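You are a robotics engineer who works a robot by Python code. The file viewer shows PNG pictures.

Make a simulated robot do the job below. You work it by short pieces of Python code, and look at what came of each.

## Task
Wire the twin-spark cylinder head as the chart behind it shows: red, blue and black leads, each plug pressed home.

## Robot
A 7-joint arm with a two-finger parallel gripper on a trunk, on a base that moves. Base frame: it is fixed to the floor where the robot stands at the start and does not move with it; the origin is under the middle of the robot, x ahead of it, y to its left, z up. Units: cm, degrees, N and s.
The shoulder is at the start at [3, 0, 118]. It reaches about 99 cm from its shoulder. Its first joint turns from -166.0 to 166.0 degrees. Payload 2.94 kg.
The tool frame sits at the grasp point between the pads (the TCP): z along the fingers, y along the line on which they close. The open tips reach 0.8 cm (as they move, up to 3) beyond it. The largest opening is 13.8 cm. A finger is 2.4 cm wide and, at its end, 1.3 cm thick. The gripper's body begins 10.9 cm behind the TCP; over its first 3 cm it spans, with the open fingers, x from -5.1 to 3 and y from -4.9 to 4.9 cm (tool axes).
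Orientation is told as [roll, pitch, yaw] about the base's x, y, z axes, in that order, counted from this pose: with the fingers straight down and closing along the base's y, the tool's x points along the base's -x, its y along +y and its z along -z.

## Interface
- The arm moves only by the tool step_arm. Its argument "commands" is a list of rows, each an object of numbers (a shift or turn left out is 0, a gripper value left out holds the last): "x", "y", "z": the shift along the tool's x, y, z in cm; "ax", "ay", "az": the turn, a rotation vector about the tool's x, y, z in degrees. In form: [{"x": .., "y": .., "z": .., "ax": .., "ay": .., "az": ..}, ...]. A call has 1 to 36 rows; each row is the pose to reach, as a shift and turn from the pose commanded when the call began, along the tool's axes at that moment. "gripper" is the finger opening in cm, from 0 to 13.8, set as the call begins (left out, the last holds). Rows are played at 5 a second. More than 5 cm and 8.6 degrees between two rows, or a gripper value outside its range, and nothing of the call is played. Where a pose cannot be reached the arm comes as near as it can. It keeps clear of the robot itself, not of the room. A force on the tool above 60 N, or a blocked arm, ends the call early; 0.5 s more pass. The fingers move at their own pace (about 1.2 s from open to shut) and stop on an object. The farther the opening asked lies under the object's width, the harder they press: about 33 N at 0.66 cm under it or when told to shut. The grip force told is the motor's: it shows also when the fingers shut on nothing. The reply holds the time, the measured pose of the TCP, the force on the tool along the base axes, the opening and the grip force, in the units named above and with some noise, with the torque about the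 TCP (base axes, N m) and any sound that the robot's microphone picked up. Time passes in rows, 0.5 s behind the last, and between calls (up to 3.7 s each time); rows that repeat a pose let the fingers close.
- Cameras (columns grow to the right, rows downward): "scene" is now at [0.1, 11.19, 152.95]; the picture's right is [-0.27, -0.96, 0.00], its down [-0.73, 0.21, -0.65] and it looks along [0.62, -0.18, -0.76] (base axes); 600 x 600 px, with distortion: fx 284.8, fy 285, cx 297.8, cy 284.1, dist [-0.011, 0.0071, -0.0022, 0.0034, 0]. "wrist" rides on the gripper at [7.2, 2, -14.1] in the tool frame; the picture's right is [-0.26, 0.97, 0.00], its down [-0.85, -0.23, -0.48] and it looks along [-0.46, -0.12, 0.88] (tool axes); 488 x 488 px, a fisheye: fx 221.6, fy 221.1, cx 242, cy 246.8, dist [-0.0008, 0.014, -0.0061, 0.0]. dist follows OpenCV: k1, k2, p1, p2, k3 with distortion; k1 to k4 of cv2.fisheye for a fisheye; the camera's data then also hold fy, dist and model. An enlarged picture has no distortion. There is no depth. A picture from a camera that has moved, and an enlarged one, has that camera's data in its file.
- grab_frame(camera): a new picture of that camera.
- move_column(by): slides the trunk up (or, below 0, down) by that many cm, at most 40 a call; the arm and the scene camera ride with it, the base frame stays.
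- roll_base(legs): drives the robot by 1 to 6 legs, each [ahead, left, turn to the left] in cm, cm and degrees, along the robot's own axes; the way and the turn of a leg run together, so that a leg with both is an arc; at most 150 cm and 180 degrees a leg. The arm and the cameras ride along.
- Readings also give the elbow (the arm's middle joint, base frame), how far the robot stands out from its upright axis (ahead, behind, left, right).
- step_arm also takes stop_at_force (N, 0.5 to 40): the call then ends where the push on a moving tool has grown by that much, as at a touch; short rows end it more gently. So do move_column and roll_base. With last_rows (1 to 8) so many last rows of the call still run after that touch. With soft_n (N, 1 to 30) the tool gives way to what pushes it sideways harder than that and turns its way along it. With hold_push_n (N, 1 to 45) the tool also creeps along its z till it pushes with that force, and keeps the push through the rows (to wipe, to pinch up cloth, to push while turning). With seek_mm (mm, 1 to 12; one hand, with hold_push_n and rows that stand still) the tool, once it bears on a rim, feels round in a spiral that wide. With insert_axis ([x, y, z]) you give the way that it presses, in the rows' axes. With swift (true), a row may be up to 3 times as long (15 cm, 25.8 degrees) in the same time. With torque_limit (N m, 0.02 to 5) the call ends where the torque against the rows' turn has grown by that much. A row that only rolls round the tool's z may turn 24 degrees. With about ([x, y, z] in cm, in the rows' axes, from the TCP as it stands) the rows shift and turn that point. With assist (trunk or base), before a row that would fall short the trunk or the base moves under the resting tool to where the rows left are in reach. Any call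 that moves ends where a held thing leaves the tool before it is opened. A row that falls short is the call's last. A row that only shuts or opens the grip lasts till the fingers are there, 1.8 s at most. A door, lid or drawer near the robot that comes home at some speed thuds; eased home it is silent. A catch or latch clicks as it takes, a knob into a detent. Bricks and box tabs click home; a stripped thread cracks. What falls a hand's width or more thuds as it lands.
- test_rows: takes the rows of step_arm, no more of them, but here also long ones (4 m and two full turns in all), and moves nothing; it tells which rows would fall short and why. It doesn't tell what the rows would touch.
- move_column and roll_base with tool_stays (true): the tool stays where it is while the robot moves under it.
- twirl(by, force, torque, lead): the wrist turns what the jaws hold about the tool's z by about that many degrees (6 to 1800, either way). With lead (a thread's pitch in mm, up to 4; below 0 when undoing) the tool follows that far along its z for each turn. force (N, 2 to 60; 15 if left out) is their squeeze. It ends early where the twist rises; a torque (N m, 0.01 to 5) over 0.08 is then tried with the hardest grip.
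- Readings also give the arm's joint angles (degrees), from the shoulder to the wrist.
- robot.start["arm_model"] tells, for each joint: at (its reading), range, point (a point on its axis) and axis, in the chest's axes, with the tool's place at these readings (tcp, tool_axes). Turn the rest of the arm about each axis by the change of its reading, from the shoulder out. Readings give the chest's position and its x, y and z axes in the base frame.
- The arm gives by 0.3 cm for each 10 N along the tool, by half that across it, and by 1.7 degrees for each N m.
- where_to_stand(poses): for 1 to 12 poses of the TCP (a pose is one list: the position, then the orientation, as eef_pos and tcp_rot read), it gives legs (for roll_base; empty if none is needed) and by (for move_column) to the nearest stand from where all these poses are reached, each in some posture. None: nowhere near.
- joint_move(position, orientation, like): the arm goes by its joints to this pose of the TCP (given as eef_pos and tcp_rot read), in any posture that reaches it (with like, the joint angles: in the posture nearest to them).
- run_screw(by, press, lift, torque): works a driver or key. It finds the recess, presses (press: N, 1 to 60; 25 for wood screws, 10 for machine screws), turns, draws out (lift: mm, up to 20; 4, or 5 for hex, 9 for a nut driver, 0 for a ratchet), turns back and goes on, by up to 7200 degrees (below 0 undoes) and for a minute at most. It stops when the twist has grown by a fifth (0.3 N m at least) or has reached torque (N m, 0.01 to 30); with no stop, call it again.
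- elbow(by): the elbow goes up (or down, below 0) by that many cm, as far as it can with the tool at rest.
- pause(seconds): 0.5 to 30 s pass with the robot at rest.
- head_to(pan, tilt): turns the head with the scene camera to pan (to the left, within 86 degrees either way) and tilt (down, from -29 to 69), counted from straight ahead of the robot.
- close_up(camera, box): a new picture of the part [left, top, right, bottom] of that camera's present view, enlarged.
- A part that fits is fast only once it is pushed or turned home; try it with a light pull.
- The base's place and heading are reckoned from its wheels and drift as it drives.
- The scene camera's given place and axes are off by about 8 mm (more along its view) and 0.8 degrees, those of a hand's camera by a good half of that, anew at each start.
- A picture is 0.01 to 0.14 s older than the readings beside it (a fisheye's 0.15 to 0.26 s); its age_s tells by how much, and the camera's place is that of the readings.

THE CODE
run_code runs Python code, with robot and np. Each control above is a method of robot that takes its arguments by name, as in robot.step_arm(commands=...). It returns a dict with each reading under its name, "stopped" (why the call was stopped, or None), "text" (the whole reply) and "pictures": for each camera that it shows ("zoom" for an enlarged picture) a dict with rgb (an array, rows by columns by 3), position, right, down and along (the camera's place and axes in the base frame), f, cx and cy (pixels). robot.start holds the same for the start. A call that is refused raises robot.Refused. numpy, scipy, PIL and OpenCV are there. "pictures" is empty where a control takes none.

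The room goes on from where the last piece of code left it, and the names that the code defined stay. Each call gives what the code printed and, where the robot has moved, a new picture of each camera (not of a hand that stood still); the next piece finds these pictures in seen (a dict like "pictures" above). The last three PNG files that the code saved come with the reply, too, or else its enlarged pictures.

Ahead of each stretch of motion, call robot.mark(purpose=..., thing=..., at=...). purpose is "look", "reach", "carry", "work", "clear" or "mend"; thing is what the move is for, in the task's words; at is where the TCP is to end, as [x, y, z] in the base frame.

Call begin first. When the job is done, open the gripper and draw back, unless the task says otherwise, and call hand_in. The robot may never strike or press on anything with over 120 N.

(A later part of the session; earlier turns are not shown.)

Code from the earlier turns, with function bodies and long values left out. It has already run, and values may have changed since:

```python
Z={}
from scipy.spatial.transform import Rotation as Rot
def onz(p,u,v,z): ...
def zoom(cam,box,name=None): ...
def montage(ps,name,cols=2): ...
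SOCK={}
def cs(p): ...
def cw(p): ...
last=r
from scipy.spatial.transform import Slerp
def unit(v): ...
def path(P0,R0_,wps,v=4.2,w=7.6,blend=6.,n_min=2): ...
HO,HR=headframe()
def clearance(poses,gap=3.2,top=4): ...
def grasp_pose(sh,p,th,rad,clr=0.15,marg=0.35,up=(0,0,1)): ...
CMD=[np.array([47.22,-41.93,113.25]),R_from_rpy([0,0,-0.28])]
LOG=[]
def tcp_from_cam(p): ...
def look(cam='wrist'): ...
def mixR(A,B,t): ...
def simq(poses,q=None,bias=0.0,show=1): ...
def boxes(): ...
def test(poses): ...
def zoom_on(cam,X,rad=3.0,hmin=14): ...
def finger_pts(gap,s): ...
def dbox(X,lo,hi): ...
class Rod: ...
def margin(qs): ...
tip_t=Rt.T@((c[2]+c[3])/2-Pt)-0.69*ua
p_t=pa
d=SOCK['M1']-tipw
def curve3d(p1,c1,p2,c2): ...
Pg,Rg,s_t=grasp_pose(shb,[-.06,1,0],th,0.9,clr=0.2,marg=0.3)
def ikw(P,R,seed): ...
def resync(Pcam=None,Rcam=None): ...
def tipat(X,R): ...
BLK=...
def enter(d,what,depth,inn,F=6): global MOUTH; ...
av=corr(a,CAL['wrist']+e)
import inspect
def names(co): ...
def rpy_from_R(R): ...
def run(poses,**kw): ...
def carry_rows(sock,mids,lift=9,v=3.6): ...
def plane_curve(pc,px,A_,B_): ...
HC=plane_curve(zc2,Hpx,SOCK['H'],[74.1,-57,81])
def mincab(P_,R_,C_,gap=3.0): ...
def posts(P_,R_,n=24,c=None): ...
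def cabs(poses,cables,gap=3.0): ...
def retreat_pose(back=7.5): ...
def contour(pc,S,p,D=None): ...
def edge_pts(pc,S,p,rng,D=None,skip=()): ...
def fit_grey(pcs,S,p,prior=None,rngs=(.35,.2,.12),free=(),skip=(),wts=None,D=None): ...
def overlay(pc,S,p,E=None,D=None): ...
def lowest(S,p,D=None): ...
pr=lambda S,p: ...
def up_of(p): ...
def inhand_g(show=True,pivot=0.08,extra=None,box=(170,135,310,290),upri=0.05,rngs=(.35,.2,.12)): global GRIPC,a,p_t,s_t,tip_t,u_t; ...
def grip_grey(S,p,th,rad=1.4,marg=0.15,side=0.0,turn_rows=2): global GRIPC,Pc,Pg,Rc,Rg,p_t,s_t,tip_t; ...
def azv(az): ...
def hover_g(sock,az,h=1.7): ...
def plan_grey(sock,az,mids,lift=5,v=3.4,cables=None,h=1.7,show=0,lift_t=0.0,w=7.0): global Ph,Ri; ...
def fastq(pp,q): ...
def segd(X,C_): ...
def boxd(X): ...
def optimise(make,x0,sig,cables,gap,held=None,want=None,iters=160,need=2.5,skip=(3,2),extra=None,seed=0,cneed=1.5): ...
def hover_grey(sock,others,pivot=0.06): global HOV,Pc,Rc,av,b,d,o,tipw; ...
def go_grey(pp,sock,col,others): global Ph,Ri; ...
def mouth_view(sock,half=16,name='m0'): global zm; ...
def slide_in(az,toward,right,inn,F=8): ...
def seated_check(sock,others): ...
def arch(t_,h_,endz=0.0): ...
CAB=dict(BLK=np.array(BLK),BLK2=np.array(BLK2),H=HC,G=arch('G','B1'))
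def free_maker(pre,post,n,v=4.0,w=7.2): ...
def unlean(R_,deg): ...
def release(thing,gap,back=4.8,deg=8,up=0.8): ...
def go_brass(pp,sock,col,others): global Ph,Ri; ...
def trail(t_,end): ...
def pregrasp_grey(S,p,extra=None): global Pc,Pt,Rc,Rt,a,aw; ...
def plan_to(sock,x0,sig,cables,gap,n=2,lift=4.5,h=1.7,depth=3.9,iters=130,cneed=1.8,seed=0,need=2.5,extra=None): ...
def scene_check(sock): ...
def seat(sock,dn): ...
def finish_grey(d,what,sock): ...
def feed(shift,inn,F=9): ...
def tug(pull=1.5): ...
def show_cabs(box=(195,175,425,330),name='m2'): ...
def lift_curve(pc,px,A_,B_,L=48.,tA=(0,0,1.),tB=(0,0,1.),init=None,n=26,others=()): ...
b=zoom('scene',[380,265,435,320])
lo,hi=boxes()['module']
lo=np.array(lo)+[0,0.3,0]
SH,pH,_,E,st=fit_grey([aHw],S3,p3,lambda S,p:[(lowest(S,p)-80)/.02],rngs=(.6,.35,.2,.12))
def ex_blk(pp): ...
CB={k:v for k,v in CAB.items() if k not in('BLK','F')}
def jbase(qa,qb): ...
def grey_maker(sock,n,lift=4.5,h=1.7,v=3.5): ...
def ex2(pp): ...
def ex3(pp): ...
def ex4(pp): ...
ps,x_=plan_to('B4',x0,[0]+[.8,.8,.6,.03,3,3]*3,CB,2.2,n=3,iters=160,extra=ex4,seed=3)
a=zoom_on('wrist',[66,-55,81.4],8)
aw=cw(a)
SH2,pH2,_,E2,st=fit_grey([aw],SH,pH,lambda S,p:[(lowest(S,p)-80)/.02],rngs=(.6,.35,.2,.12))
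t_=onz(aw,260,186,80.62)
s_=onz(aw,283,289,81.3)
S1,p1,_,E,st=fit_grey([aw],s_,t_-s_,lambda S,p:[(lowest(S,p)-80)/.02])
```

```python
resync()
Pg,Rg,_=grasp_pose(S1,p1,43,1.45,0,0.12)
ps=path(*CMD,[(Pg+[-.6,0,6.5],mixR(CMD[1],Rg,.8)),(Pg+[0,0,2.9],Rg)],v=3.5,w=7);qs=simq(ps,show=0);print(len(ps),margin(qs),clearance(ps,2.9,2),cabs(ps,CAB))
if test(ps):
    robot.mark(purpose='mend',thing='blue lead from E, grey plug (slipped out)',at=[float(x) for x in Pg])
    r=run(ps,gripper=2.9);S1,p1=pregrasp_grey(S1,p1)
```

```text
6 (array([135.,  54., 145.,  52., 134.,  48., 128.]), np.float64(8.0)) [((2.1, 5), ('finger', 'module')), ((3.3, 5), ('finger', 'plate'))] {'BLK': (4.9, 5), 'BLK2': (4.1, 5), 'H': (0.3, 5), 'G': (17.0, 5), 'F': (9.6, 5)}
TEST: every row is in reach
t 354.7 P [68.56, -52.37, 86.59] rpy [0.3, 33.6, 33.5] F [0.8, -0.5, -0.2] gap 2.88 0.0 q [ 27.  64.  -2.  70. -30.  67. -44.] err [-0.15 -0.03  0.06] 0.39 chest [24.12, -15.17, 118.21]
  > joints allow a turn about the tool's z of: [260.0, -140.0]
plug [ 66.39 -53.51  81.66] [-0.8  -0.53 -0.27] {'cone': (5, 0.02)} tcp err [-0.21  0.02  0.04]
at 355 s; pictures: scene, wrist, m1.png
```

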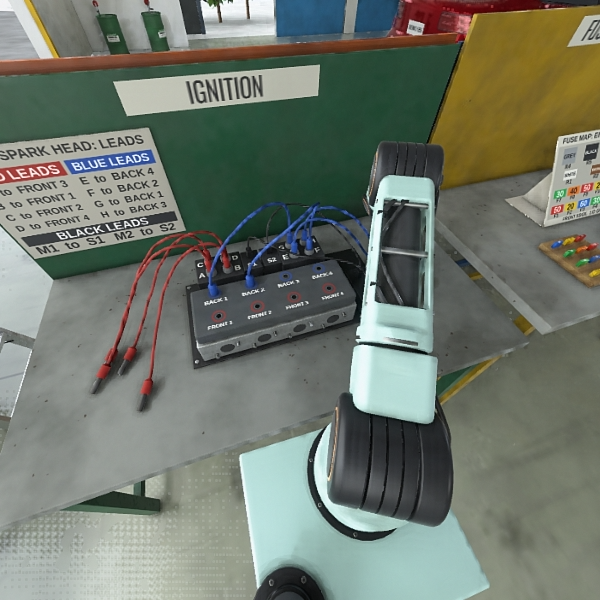

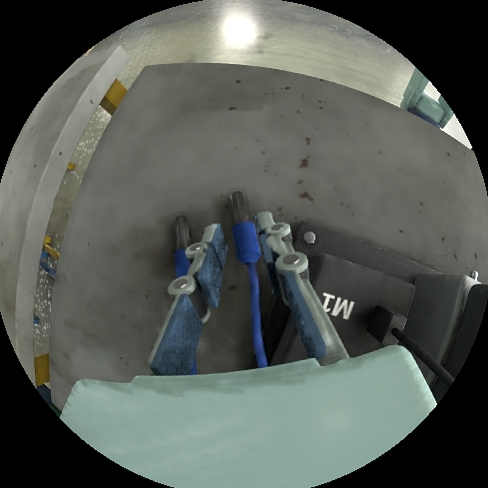

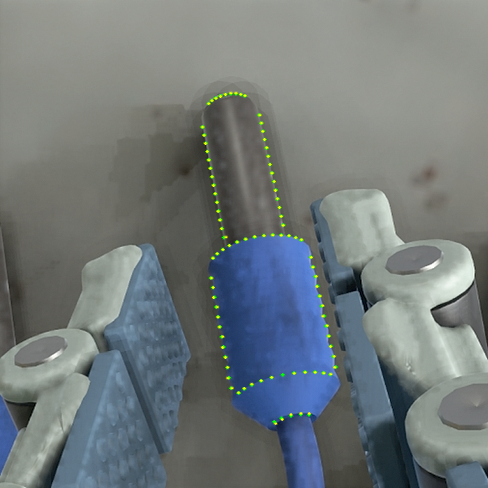

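```python
P_,R_,s_=grasp_pose(S1,p1,42,1.65,0,0.15)
X=np.r_[finger_pts(2.9,1),finger_pts(2.9,-1)]@R_.T+P_;Xh=(X-HO)@HR
cl=dbox(Xh,lo,hi);print('tab',X[:,2].min()-80,'module',cl)
if cl>0.5:ok=grip_grey(S1,p1,42,rad=1.65,marg=0.15)
```

```text
tab 0.5479717284272994 module 0.9240564658105767
t 356.4 P [68.7, -52.12, 83.56] rpy [0.1, 32.3, 33.4] F [-0.2, 0.0, 0.0] gap 2.88 0.0 q [ 27.  67.  -2.  69. -30.  64. -44.] err [-0.15 -0.09 -0.08] 0.26 chest [24.14, -15.18, 118.21]
  > joints allow a turn about the tool's z of: [260.0, -140.0]
t 357.4 P [68.7, -52.13, 83.57] rpy [0.1, 32.3, 33.4] F [-0.5, 0.3, 0.8] gap 2.16 33.1 q [ 27.  67.  -2.  69. -30.  64. -44.] err [-0.15 -0.1  -0.07] 0.26 chest [24.13, -15.17, 118.21]
  > mean force: [-0.13, 0.0, -0.06]
  > joints allow a turn about the tool's z of: [260.0, -140.0]
in hand: theta 42.0 skew -0.7 shoulder a 3.21 u -1.14 y 0.08 lead 2.99 tip [3.91 0.04 6.05] {}
tip in the room [ 63.28 -55.6   80.51] lowest 79.91 axis [-0.8  -0.54 -0.27]
at 357 s; pictures: scene, wrist, m1.png
```

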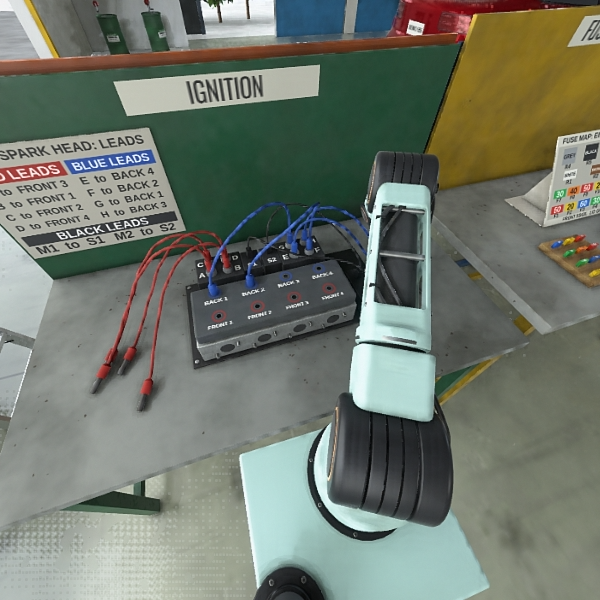

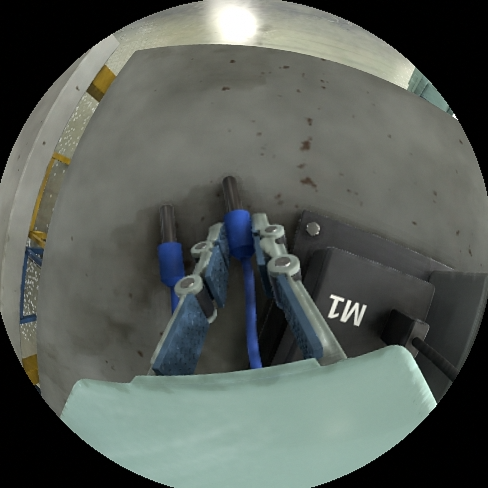

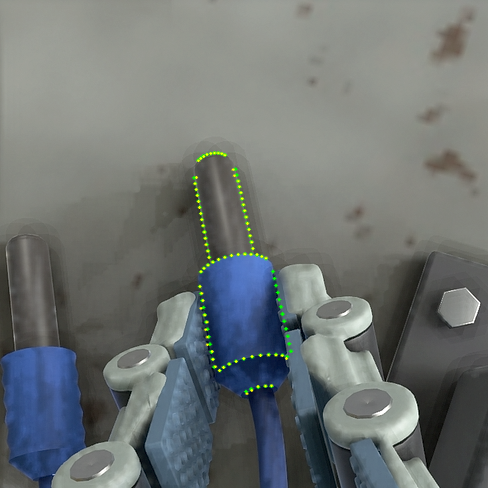

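```python
qa=np.array(last['joint angles']);Ph_,Ri_=hover_g('B4',186,8.2);qb=ikw(Ph_,Ri_,np.array([0,15,-10,135,-40,-20,10.]));BASE=jbase(qa,qb)
ps,x_=plan_to('B4',x_,[0]+[.8,.8,.6,.03,3,3]*3,CB,2.2,n=3,iters=130,extra=ex4,seed=4)
def densify(pp,k=1.3):
    """the same path, k times slower"""
    Pp=np.array([CMD[0]]+[P_ for P_,_ in pp]);sl=Slerp(np.arange(len(Pp)),Rot.from_matrix(np.array([CMD[1]]+[R_ for _,R_ in pp])));n=int(round(len(pp)*k));ts=np.linspace(0,len(pp),n+1)[1:]
    return [(np.array([np.interp(t,np.arange(len(Pp)),Pp[:,j]) for j in range(3)]),sl(t).as_matrix()) for t in ts]
ps=densify(ps,1.3);qs=simq(ps,show=0)
for (P_,R_),q_ in list(zip(ps,qs))[6::2]:print((P_+R_@tip_t).round(1),q_.round(),round(segd(np.array([P_+R_@(tip_t-p_t*k) for k in np.arange(0,7,.5)]),CAB['BLK']),1),cabs([(P_,R_)],dict(BLK=CAB['BLK'],BLK2=CAB['BLK2'],F=CAB['F']),2.2))
print(len(ps),qs[-1].round())
```

```text
cost 910 rows 22 margins [ 91.  52.  92.  12. 134.  49. 128.] max step 14.0 q2 min 16.0 end q [ 63.  36.  42. 134.  -9. -17. -31.] box 2.6 cable 2.5
[186.0, 68.48, -47.4, 94.28, 0.27, 16.88, -7.54, 71.37, -42.68, 95.67, 0.41, 23.46, -6.75, 76.51, -34.99, 96.89, 0.83, 1.33, -0.15]
{'BLK2': (3.9, 11), 'H': (0.6, 0), 'G': (10.7, 15)} end clearance [((0.2, 0), ('finger', 'head')), ((3.7, 0), ('finger', 'block')), ((4.0, 0), ('finger', 'coilR'))]
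[ 64.1 -54.3  86.5] [ 27.  56.  -1.  78. -28.  62. -42.] 10.3 {'BLK': (5.9, 0), 'BLK2': (5.0, 0), 'F': (10.2, 0)}
[ 65.5 -51.9  89.1] [ 28.  46.   1.  88. -26.  54. -38.] 8.6 {'BLK': (5.2, 0), 'BLK2': (6.7, 0), 'F': (10.5, 0)}
[ 67.1 -49.4  91.8] [ 29.  37.   2.  97. -23.  46. -35.] 7.4 {'BLK': (5.0, 0), 'BLK2': (7.3, 0), 'F': (10.8, 0)}
[ 68.8 -46.8  94.2] [ 30.  29.   4. 104. -20.  38. -32.] 6.8 {'BLK': (4.9, 0), 'BLK2': (6.4, 0), 'F': (10.7, 0)}
[ 70.8 -43.6  95.3] [ 33.  24.   7. 110. -14.  30. -31.] 4.6 {'BLK': (4.4, 0), 'BLK2': (5.3, 0), 'F': (9.5, 0)}
[ 72.9 -40.4  95.9] [ 36.  20.  11. 118.  -8.  19. -31.] 3.3 {'BLK': (3.8, 0), 'BLK2': (4.3, 0), 'F': (7.9, 0)}
[ 74.9 -37.3  96.4] [ 39.  17.  16. 126.  -3.   5. -32.] 2.6 {'BLK': (4.0, 0), 'BLK2': (3.9, 0), 'F': (6.4, 0)}
[ 76.4 -33.6  96.5] [ 53.  17.  33. 132.  -1.  -5. -32.] 2.6 {'BLK': (3.6, 0), 'BLK2': (4.2, 0), 'F': (5.3, 0)}
[ 76.8 -29.2  96. ] [ 70.  23.  51. 134.  -7.  -6. -27.] 1.6 {'BLK': (2.8, 0), 'BLK2': (5.6, 0), 'F': (4.7, 0)}
[ 76.8 -27.1  94.9] [ 73.  28.  55. 134.  -8.  -7. -27.] 1.5 {'BLK': (1.9, 0), 'BLK2': (6.8, 0), 'F': (4.4, 0)}
26 [ 72.  29.  53. 134.  -8.  -8. -28.]
at 357 s; pictures: none, as the robot has not moved
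```

```python
ok=go_grey(ps,'B4','blue',['F4','F3','B3'])
```

```text
TEST: every row is in reach
t 363.0 P [75.64, -27.34, 101.39] rpy [0.9, -41.9, 5.6] F [0.2, -0.2, 0.2] gap 2.16 33.0 q [ 73.  29.  54. 134.  -6.  -8. -30.] err [-0.08  0.03  0.09] 0.23 chest [24.13, -15.18, 118.21]
  > joints allow a turn about the tool's z of: [320.0, -210.0]
B4 75 [-0.05  0.04]; F4 89 [0.03 0.04]; F3 81 [0.02 0.04]; B3 86 [0.06 0.02]; 
in hand: theta 42.3 skew -0.3 shoulder a 3.20 u -1.14 y 0.07 lead 2.99 tip [3.93 0.05 6.02] {'body-': (12, 0.02), 'sh': (13, 0.03), 'cone': (5, -0.03)}
view err [-0.03  0.   -0.03 -0.02  0.02 -0.06] res 1.1
d [ 0.17  0.06 -1.65] plug axis [-0.01  0.   -1.  ] scene px of tip [188.15 234.93]
at 363 s; pictures: scene, wrist, obs.png, m1.png
```

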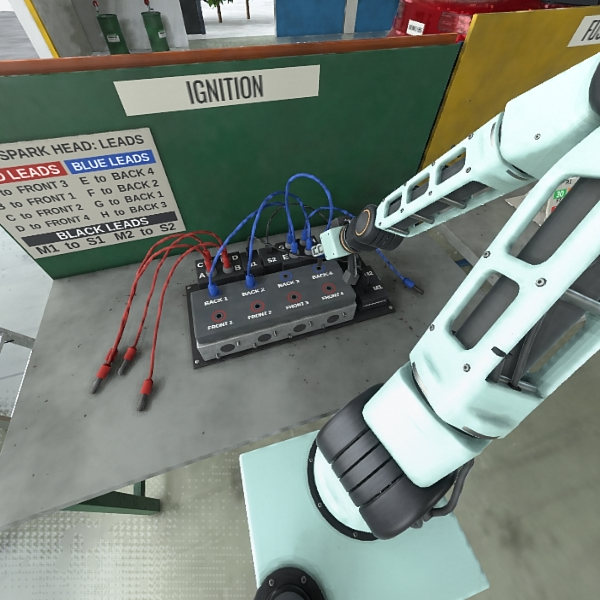

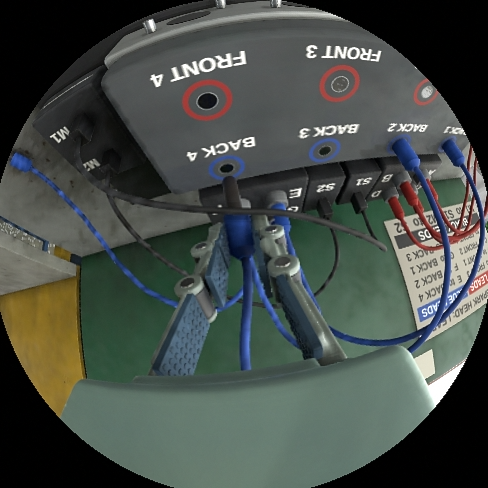

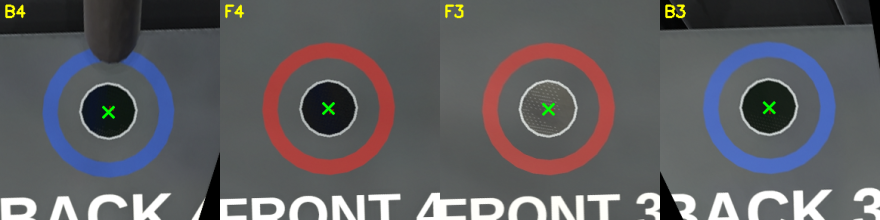

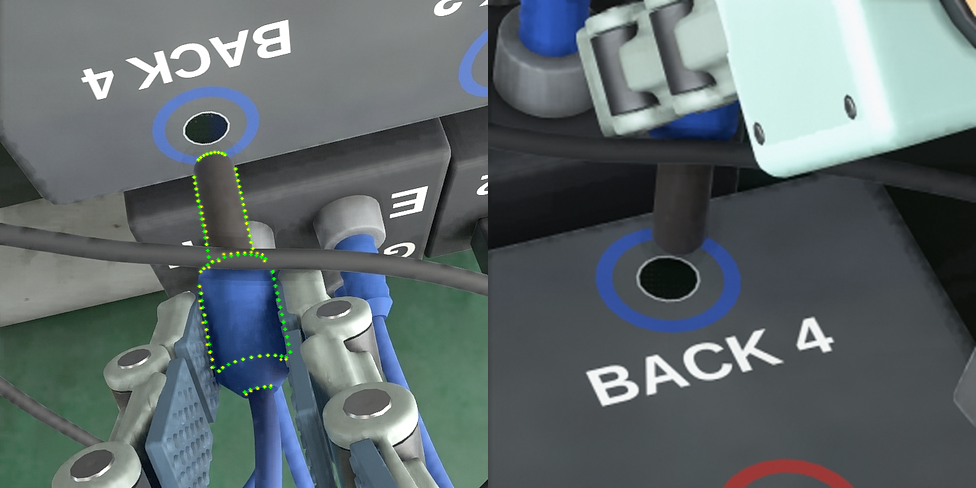

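```python
e_=scene_check('B4')
bs=cs(b);k=600/488
print(curve3d(av,[(20,236),(130,252),(230,258),(330,262),(470,280)],bs,[(100*k,147*k),(160*k,152*k),(202*k,153*k),(240*k,152*k)]))
```

```text
scene offset [-0.01 -0.02  0.  ] 64
tip shift by scene [-0.12  0.03  0.04] along ray -0.12 [{'tube+': (11, 0.0), 'tube-': (11, 0.0), 'tip': (7, 0.01)}]
[[[75.8, -24.5, 98.7], [75.1, -24.2, 99.3]], [[74.8, -25.5, 99.1], [73.7, -25.0, 100.0]], [[75.9, -27.1, 97.8], [74.9, -26.5, 98.7]], [[75.0, -27.5, 98.4], [74.4, -27.2, 98.9]]]
at 363 s; pictures: m0.png
```

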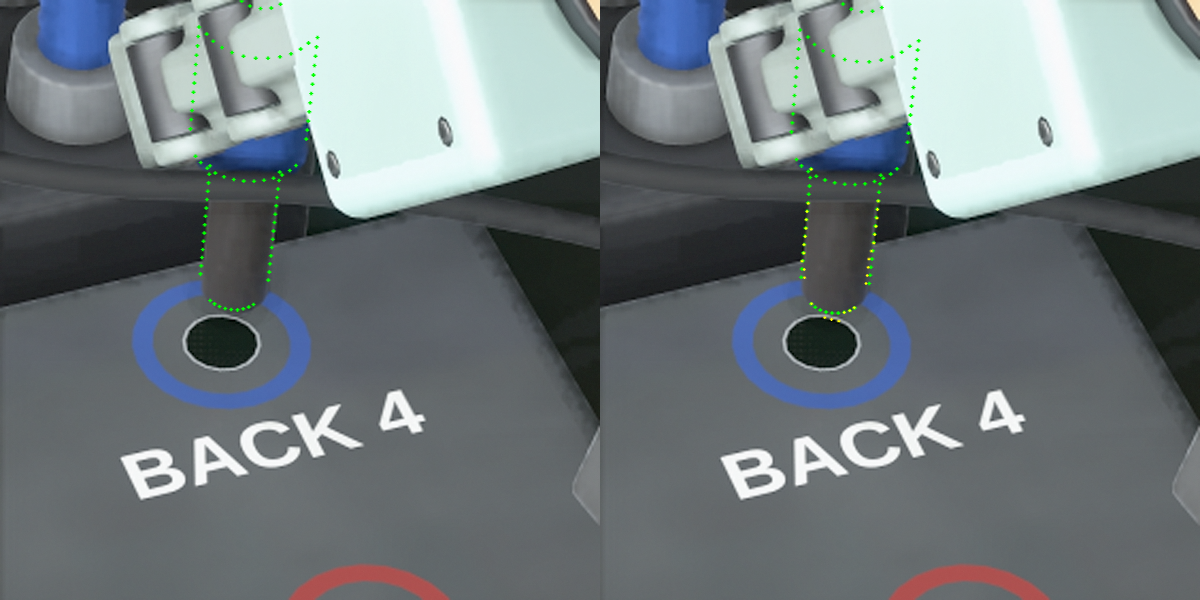

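```python
def finish_grey(d,what,sock):
    dn=enter(np.array(d,float),what,3.9,2.0,F=9)
    if 0.12<dn<1.2:
        Fh=np.array(last['wrist_force'])*[1,1,0]
        if np.linalg.norm(Fh)>1.5:dn=feed(unit(Fh)*min(0.05+np.linalg.norm(Fh)/35,.2),2.0-dn)
    if dn>1.2:return seat(sock,dn)
    mouth_view(sock);return False
sn=finish_grey(d+[-0.02,0,0],'blue lead from E into BACK 4','B4')
```

```text
t 365.9 P [75.78, -27.25, 97.93] rpy [0.6, -42.5, 5.7] F [0.4, -1.8, 6.8] gap 2.16 33.1 q [ 66.  34.  47. 135.  -6. -14. -32.] err [-0.1   0.05  0.18] 0.56 chest [24.08, -15.17, 118.22]
  > joints allow a turn about the tool's z of: [320.0, -210.0]
in by 1.7
t 368.2 P [75.88, -27.43, 95.57] rpy [0.6, -42.7, 5.7] F [1.7, 0.7, 21.9] gap 2.16 33.0 q [ 64.  37.  43. 134.  -7. -18. -34.] err [ 0.   -0.13  0.81] 0.74 chest [23.85, -15.16, 118.16]
  > joints allow a turn about the tool's z of: [320.0, -270.0]
  > heard: snap
in by 4.11 of 3.9
t 369.1 P [75.92, -27.44, 95.58] rpy [0.9, -42.1, 5.5] F [1.9, -1.3, -4.8] gap 2.16 32.8 q [ 64.  37.  43. 134.  -6. -17. -34.] err [ 0.04 -0.14 -0.3 ] 0.14 chest [24.22, -15.25, 118.1]
  > mean force: [3.27, -0.71, -4.3]
  > joints allow a turn about the tool's z of: [320.0, -270.0]
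pull -4.3 rose 0.01
seated True
at 369 s; pictures: scene, wrist, m0.png
```

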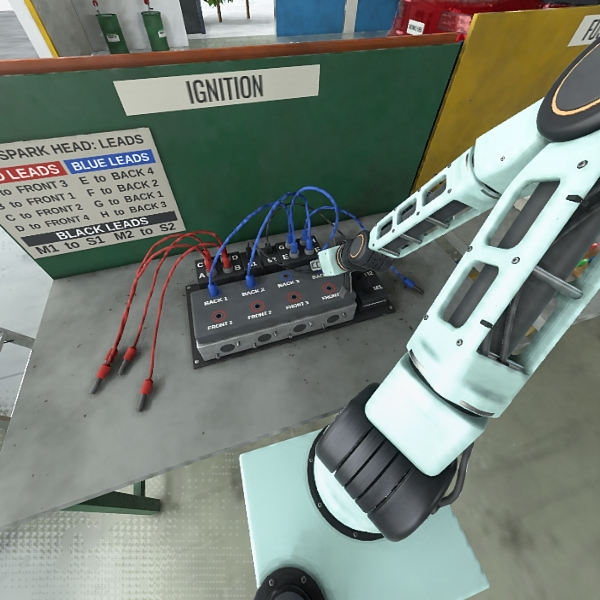

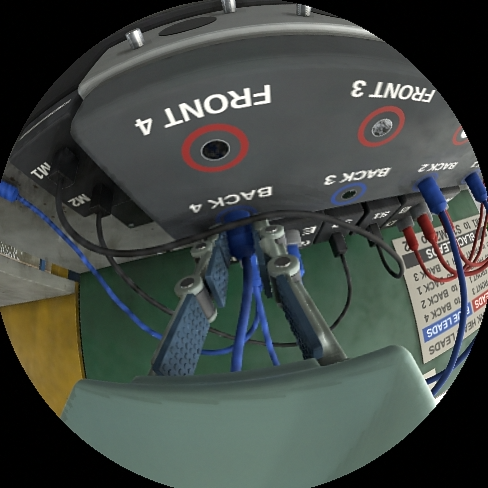

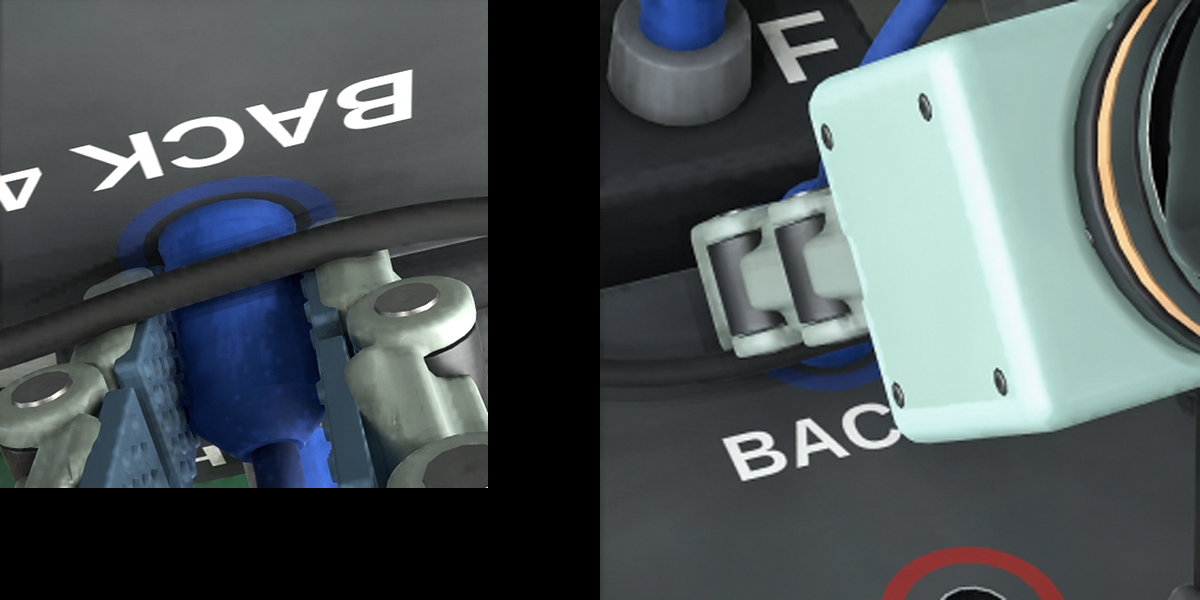

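```python
z_=show_cabs((240,170,380,310));Z['arch2']=z_
b=zoom('scene',[380,265,435,320]);bs=cs(b);SH3,pH3,_,E,st=fit_grey([bs],SH2,pH2,lambda S,p:[(lowest(S,p)-80)/.02],rngs=(.6,.35,.2,.12));print(SH3,pH3)
montage([overlay(bs,SH3,pH3,E[0])],'m0',1)
```

```text
[ 70.71 -58.49  81.25] [-0.85 -0.51 -0.16]
at 369 s; pictures: m2.png, m0.png
```

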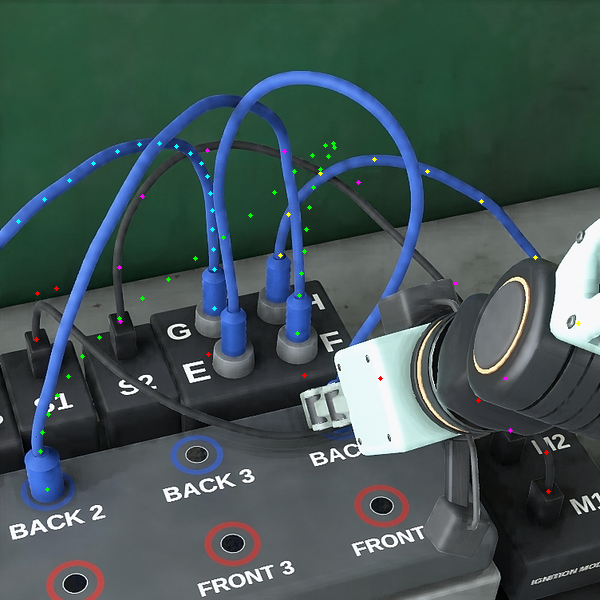

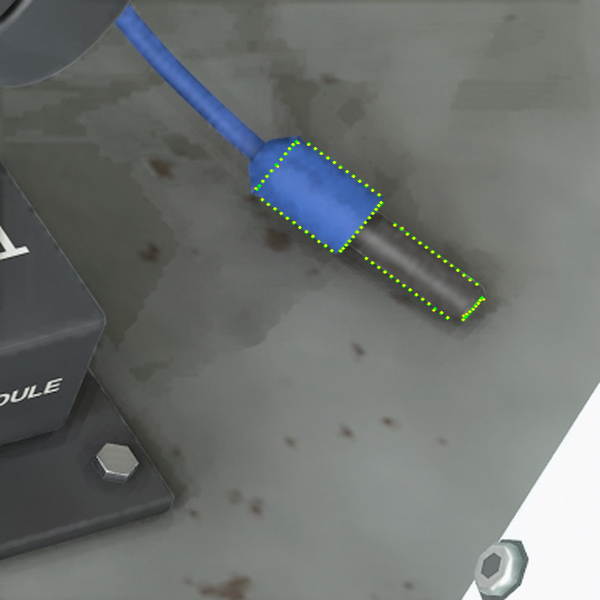

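```python
zc=cs(Z['arch2'])
Epx=[(230,280),(222,220),(221,170),(232,122),(260,88),(300,77),(340,88),(380,120),(408,165),(416,210),(405,262),(380,305),(360,335)]
Fpx=[(298,260),(297,210),(291,160),(275,122),(250,105),(220,101),(185,118),(150,157),(110,230),(80,300),(55,370),(42,425)]
I=arch('E','B4')[1:-1];X,e_=lift_curve(zc,Epx,SOCK['E']+[0,0,3.6],SOCK['B4']+[0,0,3.65],init=I);print('E',round(e_,2),X[::2].round(1).tolist());CAB['E']=np.r_[[SOCK['E']],X,[SOCK['B4']]]
I=arch('F','B2')[1:-1];X,e_=lift_curve(zc,Fpx,SOCK['F']+[0,0,3.6],SOCK['B2']+[0,0,3.65],init=I);print('F',round(e_,2),X[::2].round(1).tolist());CAB['F']=np.r_[[SOCK['F']],X,[SOCK['B2']]]
_=show_cabs((240,170,380,310))
for th_ in(42,46,50):
    Pg,Rg,_=grasp_pose(SH3,pH3,th_,1.4,0,0.15);print(th_,ikw(Pg,Rg,np.array([25,70,-8,60,-25,70,-45.])).round(),cabs([(Pg,Rg)],CAB),clearance([(Pg,Rg)],2.9,3))
```

```text
E 0.01 [[84.7, -22.0, 97.1], [84.9, -21.7, 100.8], [85.2, -21.4, 104.4], [85.2, -21.3, 108.1], [84.5, -21.8, 111.7], [82.8, -23.1, 114.7], [80.3, -25.1, 116.5], [77.5, -27.4, 116.2], [75.2, -29.0, 113.9], [74.3, -29.5, 110.4], [74.5, -29.2, 106.7], [75.4, -28.3, 103.2], [76.4, -27.5, 99.8], [76.8, -27.1, 96.1]]
F 0.02 [[84.8, -26.8, 97.1], [85.0, -26.6, 100.8], [85.1, -26.4, 104.5], [84.8, -25.9, 108.1], [84.1, -24.5, 111.4], [82.8, -22.2, 114.0], [81.0, -19.2, 115.3], [79.0, -16.2, 114.8], [77.2, -13.6, 112.9], [76.0, -11.7, 110.0], [75.5, -10.1, 106.7], [75.6, -8.7, 103.3], [76.0, -7.7, 99.8], [76.3, -7.1, 96.1]]
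42 [ 26.  87.  -8.  30. -25.  86. -52.] {'BLK': (11.1, 0), 'BLK2': (7.8, 0), 'H': (-0.1, 0), 'G': (19.6, 0), 'F': (15.2, 0), 'E': (17.3, 0)} [((0.1, 0), ('finger', 'table')), ((3.9, 0), ('body', 'module')), ((5.3, 0), ('finger', 'module'))]
46 [ 27.  82.  -6.  38. -24.  80. -52.] {'BLK': (11.1, 0), 'BLK2': (8.0, 0), 'H': (-0.2, 0), 'G': (20.7, 0), 'F': (15.9, 0), 'E': (17.0, 0)} [((0.2, 0), ('finger', 'table')), ((4.5, 0), ('body', 'module')), ((5.5, 0), ('finger', 'module'))]
50 [ 29.  78.  -5.  44. -23.  75. -52.] {'BLK': (11.1, 0), 'BLK2': (8.3, 0), 'H': (0.5, 0), 'G': (22.0, 0), 'F': (16.9, 0), 'E': (16.9, 0)} [((0.2, 0), ('finger', 'table')), ((5.2, 0), ('body', 'module')), ((5.7, 0), ('finger', 'module'))]
at 369 s; pictures: m2.png
```

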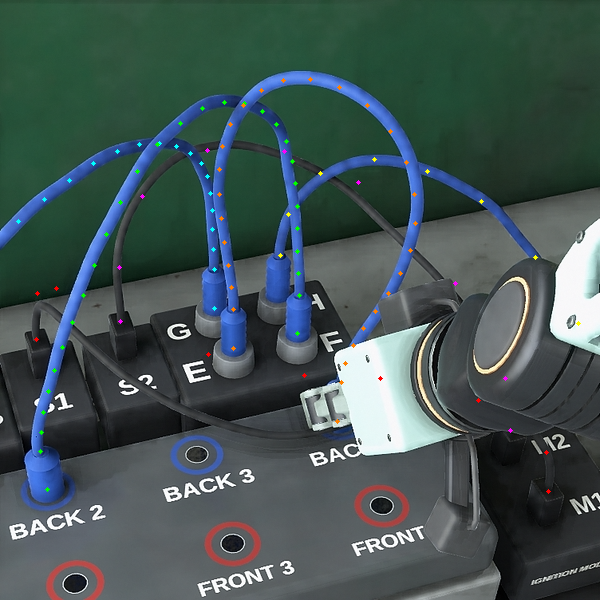

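```python
pre=release('blue lead plug in BACK 4',2.85,back=6.5,deg=4,up=1.5)
Pg,Rg,_=grasp_pose(SH3,pH3,46,1.45,0,0.15)
post=[(Pg+[-3,0,10],Rg),(Pg+[0,0,3.0],Rg)]
C_=dict(CAB)
ps,x_=optimise(free_maker(pre,post,1),[66,-38,104,.5,0,0],[2,2,1.5,.08,6,6],C_,2.85,want=np.array([27,80,-6,40,-24,80,-52]),skip=(4,3),iters=110,cneed=2.0)
print(cabs(ps[3:],CAB,2.85),clearance(ps[3:],2.85,3))
if margin(simq(ps,show=0))[0].min()>4 and test(ps):
    robot.mark(purpose='reach',thing='blue lead from H, grey plug',at=[float(x) for x in Pg])
    r=run(ps);S1,p1=pregrasp_grey(SH3,pH3)
```

```text
t 369.9 P [75.71, -27.3, 95.64] rpy [0.9, -42.1, 5.5] F [0.7, 0.0, 0.8] gap 2.83 0.0 q [ 63.  37.  43. 134.  -6. -17. -34.] err [-0.17  0.    0.01] 0.14 chest [24.18, -15.3, 118.12]
  > joints allow a turn about the tool's z of: [320.0, -270.0]
cost 702 rows 17 margins [ 82.  40.  87.  10. 119.  30. 126.] max step 9.0 q2 min 23.0 end q [ 35.  78.  15.  41. -45.  85. -46.] box 5.6 cable 2.0
[71.79, -42.89, 101.32, 0.4, -6.74, -7.76]
{'BLK': (1.8, 0), 'BLK2': (5.6, 1), 'H': (1.3, 13), 'G': (17.3, 0), 'F': (11.6, 0), 'E': (3.1, 0)} [((3.1, 13), ('finger', 'table')), ((5.6, 1), ('finger', 'head')), ((6.6, 13), ('finger', 'module'))]
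TEST: every row is in reach
t 373.9 P [73.07, -57.16, 86.29] rpy [0.3, 34.9, 31.2] F [0.0, 0.1, -0.4] gap 2.83 0.1 q [ 34.  79.  15.  40. -44.  85. -47.] err [-0.03 -0.1   0.07] 0.33 chest [24.19, -15.31, 118.14]
  > joints allow a turn about the tool's z of: [230.0, -130.0]
plug [ 70.75 -58.48  81.33] [-0.82 -0.54 -0.18] {'cone': (5, 0.02)} tcp err [ 0.01 -0.17 -0.02]
at 374 s; pictures: scene, wrist, m1.png
```

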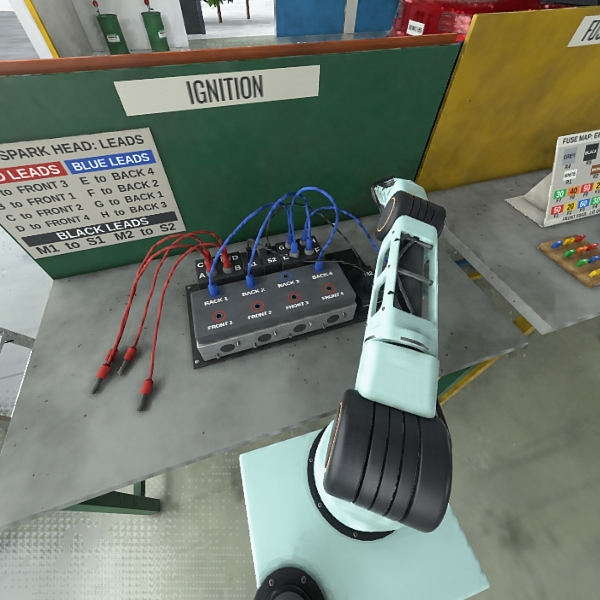

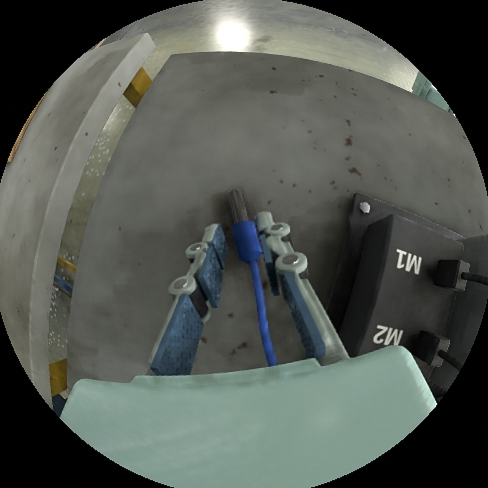

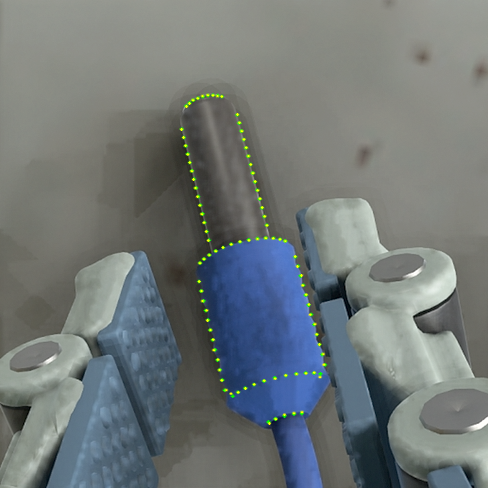

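```python
P_,R_,s_=grasp_pose(S1,p1,45,1.5,0,0.15);X=np.r_[finger_pts(2.9,1),finger_pts(2.9,-1)]@R_.T+P_;print('tab',X[:,2].min()-80)
ok=grip_grey(S1,p1,45,rad=1.5,marg=0.15)
Z['arch3']=show_cabs((235,175,375,315))
```

```text
tab 0.19513722180801096
t 375.8 P [72.99, -56.87, 83.34] rpy [-0.4, 34.7, 33.2] F [-0.3, 0.0, 0.1] gap 2.83 0.0 q [ 34.  80.  14.  43. -45.  80. -46.] err [-0.06 -0.1   0.02] 0.28 chest [24.19, -15.3, 118.14]
  > joints allow a turn about the tool's z of: [230.0, -130.0]
t 376.7 P [73.01, -56.65, 83.38] rpy [-0.4, 34.7, 33.2] F [0.8, 0.4, 0.5] gap 2.18 32.6 q [ 34.  80.  14.  43. -45.  80. -46.] err [-0.04  0.12  0.06] 0.28 chest [24.19, -15.3, 118.14]
  > mean force: [0.29, 0.1, 0.38]
  > joints allow a turn about the tool's z of: [230.0, -130.0]
in hand: theta 44.4 skew 0.0 shoulder a 3.08 u -1.34 y 0.10 lead 2.95 tip [3.93 0.11 5.92] {}
tip in the room [ 67.52 -60.37  80.56] lowest 79.94 axis [-0.82 -0.54 -0.19]
at 377 s; pictures: scene, wrist, m1.png, m2.png
```

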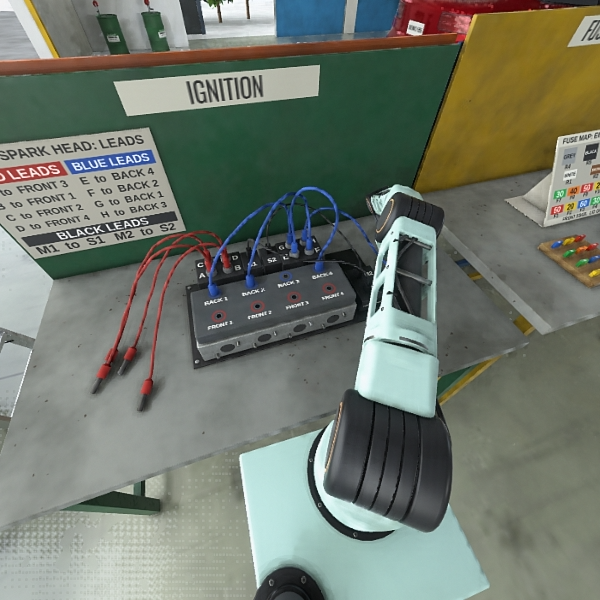

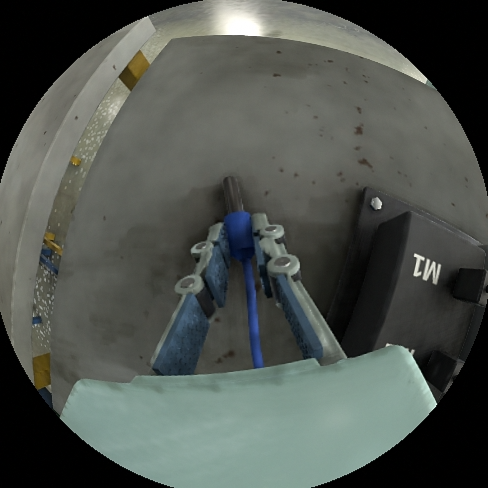

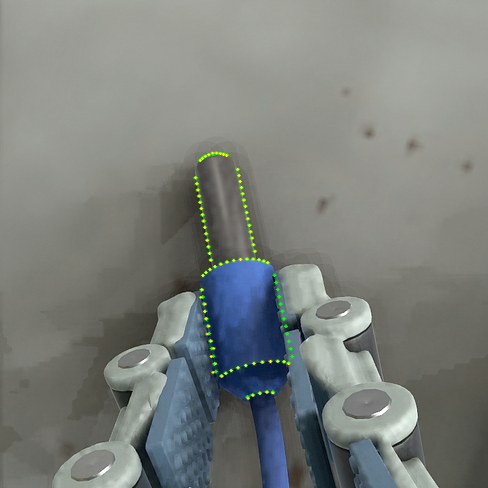

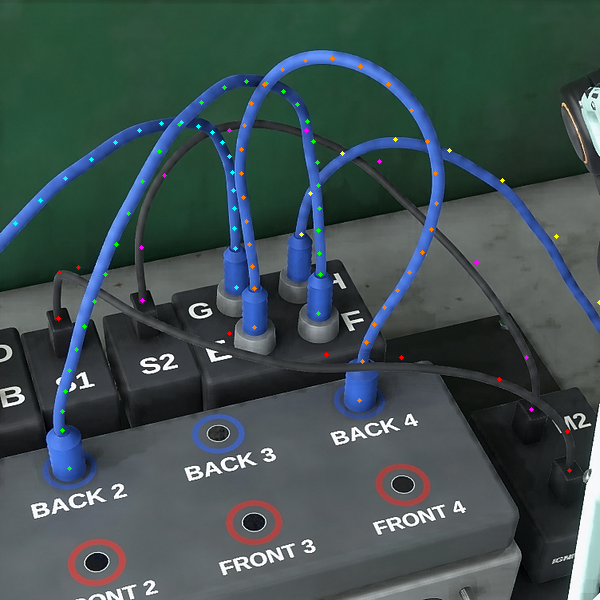

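```python
zc=cs(Z['arch3'])
Bpx=[(58,290),(63,274),(78,280),(110,298),(160,325),(210,345),(260,358),(310,365),(360,368),(420,369),(480,378),(530,396),(562,422),(570,445)]
B0=np.array(BLK);L_=np.linalg.norm(np.diff(B0,axis=0),axis=1).sum();X,e_=lift_curve(zc,Bpx,B0[0],B0[-1],L=L_,init=B0);print(round(L_,1),round(e_,2),X.round(1)[4:20].tolist())
CAB['BLK']=X
def sim_lead(t_,pp,init,every=1):
    A_=SOCK[t_]+[0,0,3.6];P_,R_=CMD;Sw=P_+R_@s_t;pw=R_@p_t
    rd=Rod(np.r_[[A_],np.array(init),[Sw-3.6*pw,Sw]],Lg=13,mp=10);rd.mu=0;out=[]
    for P_,R_ in [tuple(CMD)]*3+list(pp)[::every]:
        Sw=P_+R_@s_t;pw=R_@p_t;rd.end=np.array([Sw-1.8*pw,Sw]);rd.step(A_,[0,0,1.],it=200);out.append(np.r_[[A_],rd.X])
    return out[3:]
def over(X,C_):
    """heights of X above C_ where they cross in plan"""
    o_=[]
    for i in range(len(X)-1):
        for j in range(len(C_)-1):
            M_=np.array([X[i+1,:2]-X[i,:2],C_[j,:2]-C_[j+1,:2]]).T
            if abs(np.linalg.det(M_))>1e-6:
                s_,t_=np.linalg.solve(M_,C_[j,:2]-X[i,:2])
                if 0<=s_<1 and 0<=t_<1:o_.append(round(float(X[i,2]+s_*(X[i+1,2]-X[i,2])-C_[j,2]-t_*(C_[j+1,2]-C_[j,2])),1))
    return o_
Ph,Ri=hover_g('B3',200,1.0);Pa,Ra=CMD[0].copy(),CMD[1].copy()
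for zt,xx in((100,67),(106,68),(110,69)):
    pp=path(Pa,Ra,[(Pa+[0,0,5],Ra),tipat([66,-47,zt-5],mixR(Ra,Ri,.35)),tipat([xx,-32,zt],mixR(Ra,Ri,.7)),tipat([xx+1,-20,zt-2],mixR(Ra,Ri,.9)),tipat([71.5,-18.5,94],Ri)+(2,),(Ph,Ri)],v=3.5)
    Ls=sim_lead('H',pp,HC[1:-1]);print(zt)
    for (P_,R_),X in zip(pp,Ls):
        o1,o2=over(X,CAB['E']),over(X,CAB['F'])
        if o1 or o2:print('  ',(P_+R_@tip_t).round(),'top',X[:,2].max().round(),'E',o1,'F',o2)
```

```text
47.9 0.02 [[84.8, -10.2, 100.7], [83.2, -11.0, 101.2], [81.6, -11.9, 101.3], [80.1, -13.0, 101.2], [78.8, -14.3, 100.9], [77.6, -15.7, 100.7], [76.6, -17.2, 100.4], [75.7, -18.8, 100.1], [75.0, -20.4, 99.9], [74.3, -22.1, 99.6], [73.8, -23.9, 99.5], [73.4, -25.7, 99.3], [73.1, -27.5, 99.1], [72.7, -29.3, 98.8], [72.4, -31.1, 98.4], [72.0, -32.8, 97.9]]
100
   [ 67. -30.  99.] top 117.0 E [] F [1.9]
   [ 67. -27.  99.] top 114.0 E [] F [0.4]
   [ 68. -23.  98.] top 113.0 E [] F [1.0]
   [ 69. -20.  97.] top 114.0 E [] F [1.4]
   [ 71. -19.  95.] top 114.0 E [] F [-0.0]
   [ 74. -18.  94.] top 114.0 E [] F [-3.1]
   [ 76. -17.  94.] top 114.0 E [] F [-7.6]
   [ 77. -17.  94.] top 113.0 E [] F [-10.3]
106
   [ 68. -32. 105.] top 121.0 E [] F [6.5]
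   [ 68. -28. 105.] top 119.0 E [] F [3.9]
   [ 69. -24. 105.] top 118.0 E [] F [3.5]
   [ 69. -22. 103.] top 117.0 E [] F [3.3]
   [ 70. -20. 101.] top 116.0 E [] F [2.6]
   [ 71. -19.  98.] top 115.0 E [] F [1.2]
   [ 72. -19.  95.] top 114.0 E [] F [-0.0]
   [ 74. -18.  94.] top 114.0 E [] F [-3.0]
   [ 76. -17.  94.] top 114.0 E [] F [-7.5]
   [ 77. -17.  94.] top 113.0 E [] F [-10.3]
110
   [ 69. -31. 109.] top 123.0 E [] F [8.5]
   [ 69. -28. 109.] top 122.0 E [] F [6.5]
   [ 70. -24. 109.] top 121.0 E [] F [5.8]
   [ 70. -22. 107.] top 120.0 E [] F [5.1]
   [ 70. -20. 105.] top 119.0 E [] F [4.1]
   [ 71. -19. 102.] top 117.0 E [] F [2.6]
   [ 71. -19.  98.] top 116.0 E [] F [1.1]
   [ 72. -19.  95.] top 115.0 E [] F [-0.0]
   [ 74. -18.  94.] top 114.0 E [] F [-3.0]
   [ 76. -17.  94.] top 114.0 E [] F [-7.5]
   [ 77. -17.  94.] top 113.0 E [] F [-10.3]
at 377 s; pictures: none, as the robot has not moved
```

```python
print(CAB['E'][::3].round(1).tolist());print(CAB['F'][::3].round(1).tolist())
for i in(-12,-8,-1):print((pp[i][0]+pp[i][1]@tip_t).round(),Ls[i][::3].round(1).tolist())
```

```text
[[84.7, -22.0, 93.5], [84.9, -21.7, 100.8], [85.3, -21.3, 106.3], [84.5, -21.8, 111.7], [81.7, -24.1, 115.8], [77.5, -27.4, 116.2], [74.6, -29.4, 112.2], [74.5, -29.2, 106.7], [75.9, -27.9, 101.5], [76.8, -27.1, 96.1]]
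[[84.8, -26.8, 93.5], [85.0, -26.6, 100.8], [85.0, -26.2, 106.3], [84.1, -24.5, 111.4], [82.0, -20.8, 114.8], [79.0, -16.2, 114.8], [76.5, -12.6, 111.5], [75.5, -10.1, 106.7], [75.8, -8.1, 101.6], [76.3, -7.1, 96.1]]
[ 68. -35. 109.] [[89.2, -26.7, 97.1], [90.4, -26.2, 102.9], [92.5, -25.5, 108.5], [93.1, -25.2, 114.4], [90.8, -25.9, 119.8], [86.0, -27.6, 122.7], [80.4, -29.6, 122.3], [75.6, -31.5, 119.4], [71.8, -33.2, 115.0]]
[ 70. -22. 107.] [[89.2, -26.7, 97.1], [90.4, -25.8, 102.8], [92.4, -23.2, 107.9], [93.1, -19.5, 112.5], [91.0, -16.0, 116.8], [86.1, -14.3, 119.6], [80.3, -14.9, 120.0], [75.2, -17.3, 117.9], [71.8, -20.1, 113.9]]
[ 77. -17.  94.] [[89.2, -26.7, 97.1], [90.4, -25.9, 102.9], [92.5, -23.2, 107.8], [93.4, -18.6, 111.4], [91.5, -13.3, 113.1], [86.9, -9.7, 112.3], [81.9, -9.6, 109.2], [78.4, -12.3, 105.2], [76.9, -15.7, 100.5]]
at 377 s; pictures: none, as the robot has not moved
```

```python
exec(inspect.getsource(sim_lead).replace("Lg=13,mp=10","Lg=26,mp=10").replace("rd.step(A_","rd.step(A_"))
_step=Rod.step
for zt,xx in((100,67),(105,68),(109,69)):
    pp=path(Pa,Ra,[(Pa+[0,0,5],Ra),tipat([66,-47,zt-5],mixR(Ra,Ri,.35)),tipat([xx,-32,zt],mixR(Ra,Ri,.7)),tipat([xx+1,-20,zt-2],mixR(Ra,Ri,.9)),tipat([71.5,-18.5,94],Ri)+(2,),(Ph,Ri)],v=3.5)
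    Ls=sim_lead('H',pp,HC[1:-1]);print(zt)
    for (P_,R_),X in zip(pp,Ls):
        o1,o2=over(X,CAB['E']),over(X,CAB['F'])
        if o1 or o2:print('  ',(P_+R_@tip_t).round(),'top',X[:,2].max().round(),'E',o1,'F',o2)
print(Ls[-1][::3].round(1).tolist())
```

```text
100
   [ 67. -30.  99.] top 120.0 E [3.7, 18.2] F [20.5]
   [ 67. -27.  99.] top 120.0 E [3.6] F [10.9]
   [ 68. -23.  98.] top 120.0 E [3.6] F [8.3]
   [ 69. -20.  97.] top 119.0 E [3.4] F [6.7]
   [ 71. -19.  95.] top 118.0 E [2.6] F [5.3]
   [ 74. -18.  94.] top 118.0 E [2.9] F [4.5]
   [ 76. -17.  94.] top 118.0 E [3.7] F [4.1]
   [ 77. -17.  94.] top 118.0 E [4.1] F [3.6]
105
   [ 68. -28. 104.] top 123.0 E [5.5] F [15.6]
   [ 69. -25. 104.] top 122.0 E [6.0] F [12.4]
   [ 69. -22. 103.] top 122.0 E [6.1] F [10.5]
   [ 70. -20. 101.] top 121.0 E [5.6] F [8.9]
   [ 70. -19.  98.] top 120.0 E [4.3] F [7.2]
   [ 72. -19.  95.] top 118.0 E [2.8] F [5.4]
   [ 74. -18.  94.] top 118.0 E [2.9] F [4.5]
   [ 76. -17.  94.] top 118.0 E [3.7] F [4.0]
   [ 77. -17.  94.] top 118.0 E [4.1] F [3.6]
109
   [ 69. -28. 108.] top 124.0 E [6.6] F [17.0]
   [ 70. -25. 108.] top 124.0 E [7.5] F [13.9]
   [ 70. -22. 106.] top 124.0 E [7.8] F [12.2]
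   [ 70. -20. 104.] top 123.0 E [7.4] F [10.7]
   [ 71. -19. 101.] top 121.0 E [6.2] F [9.1]
   [ 71. -19.  98.] top 120.0 E [4.5] F [7.3]
   [ 72. -19.  95.] top 118.0 E [2.9] F [5.4]
   [ 74. -18.  94.] top 118.0 E [2.9] F [4.5]
   [ 76. -17.  94.] top 118.0 E [3.7] F [4.0]
   [ 77. -17.  94.] top 118.0 E [4.1] F [3.6]
[[89.2, -26.7, 97.1], [89.4, -26.8, 103.1], [89.1, -26.6, 109.1], [87.2, -25.1, 114.5], [83.2, -22.2, 117.8], [78.6, -18.7, 117.0], [75.5, -16.4, 112.5], [74.8, -15.8, 106.7], [75.7, -16.5, 100.8]]
at 377 s; pictures: none, as the robot has not moved
```

```python
Pa,Ra=CMD[0].copy(),CMD[1].copy();soft=[(Pa+[0,0,z_],Ra) for z_ in(.3,.9,1.9)];qa=np.array(last['joint angles'])
def mkH(x,fin=True):
    az=x[0];Ph_,Ri_=hover_g('B3',az,1.0);base=lambda t:mixR(Ra,Ri_,np.clip(t,0,1))
    wps=[(Pa+[0,0,4.5],Ra)]+[tipat(m_[:3],Rot.from_rotvec(np.radians([m_[4],m_[5],0])).as_matrix()@base(m_[3])) for m_ in np.reshape(x[1:],(3,6))]
    wps+=[tipat(SOCK['B3']+3.6*azv(az-15)+[0,0,1.15],unlean(Ri_,4))+(1.5,),(Ph_,Ri_)]
    pp=soft+path(soft[-1][0],Ra,wps,v=3.3,w=6.5)
    return pp+([(Ph_-[0,0,z_],Ri_) for z_ in(2.5,4.9)] if fin else [])
def exH(pp):
    T_=np.array([P_+R_@tip_t for P_,R_ in pp]);m=(T_[:,1]>-34)&(T_[:,1]<-24)
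    return 30*np.maximum(103.5-T_[m,2],0).sum()+4*np.linalg.norm(np.diff(T_,axis=0),axis=1).sum()
held=np.array([tip_t-p_t*k for k in range(7)]);C_={k:v for k,v in CAB.items() if k!='H'};res_=[]
for az,sd in((200,0),(190,1),(210,2)):
    res_.append(optimise(mkH,[az,67,-48,98,.3,0,0,68.5,-33,105,.6,0,0,70.5,-22,103,.82,0,0],[0]+[1.5,2,1.2,.05,5,5]*3,C_,2.2,held,skip=(4,7),iters=150,extra=exH,cneed=1.8,seed=sd))
```

```text
cost 1168 rows 29 margins [ 89.  39.  82.   6. 119.  34. 107.] max step 13.0 q2 min 14.0 end q [ 68.  47.  58. 138.  13. -21. -65.] box 5.6 cable 1.9
[200.0, 64.59, -46.63, 99.08, 0.31, 4.84, -3.42, 65.7, -29.39, 108.35, 0.53, 2.42, 4.09, 70.61, -22.16, 100.16, 0.76, 2.51, 10.5]
cost 1183 rows 29 margins [115.  39. 107.   3. 119.  34. 126.] max step 12.0 q2 min 11.0 end q [ 37.  30.  28. 141. -10. -30. -17.] box 5.5 cable 1.8
[190.0, 67.89, -48.47, 97.3, 0.41, -5.25, -0.3, 66.49, -26.28, 105.59, 0.61, -10.16, 9.71, 73.42, -18.02, 100.1, 0.67, -4.52, -0.13]
cost 1047 rows 27 margins [ 84.  39.  81.  11. 119.  34.  91.] max step 14.0 q2 min 15.0 end q [ 72.  51.  59. 134.  16.  -9. -81.] box 5.6 cable 1.9
[210.0, 68.79, -47.4, 98.4, 0.4, 9.58, -9.74, 66.69, -33.38, 103.91, 0.63, 1.53, 0.61, 68.73, -21.93, 103.61, 0.75, 8.0, 5.1]
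at 377 s; pictures: none, as the robot has not moved
```

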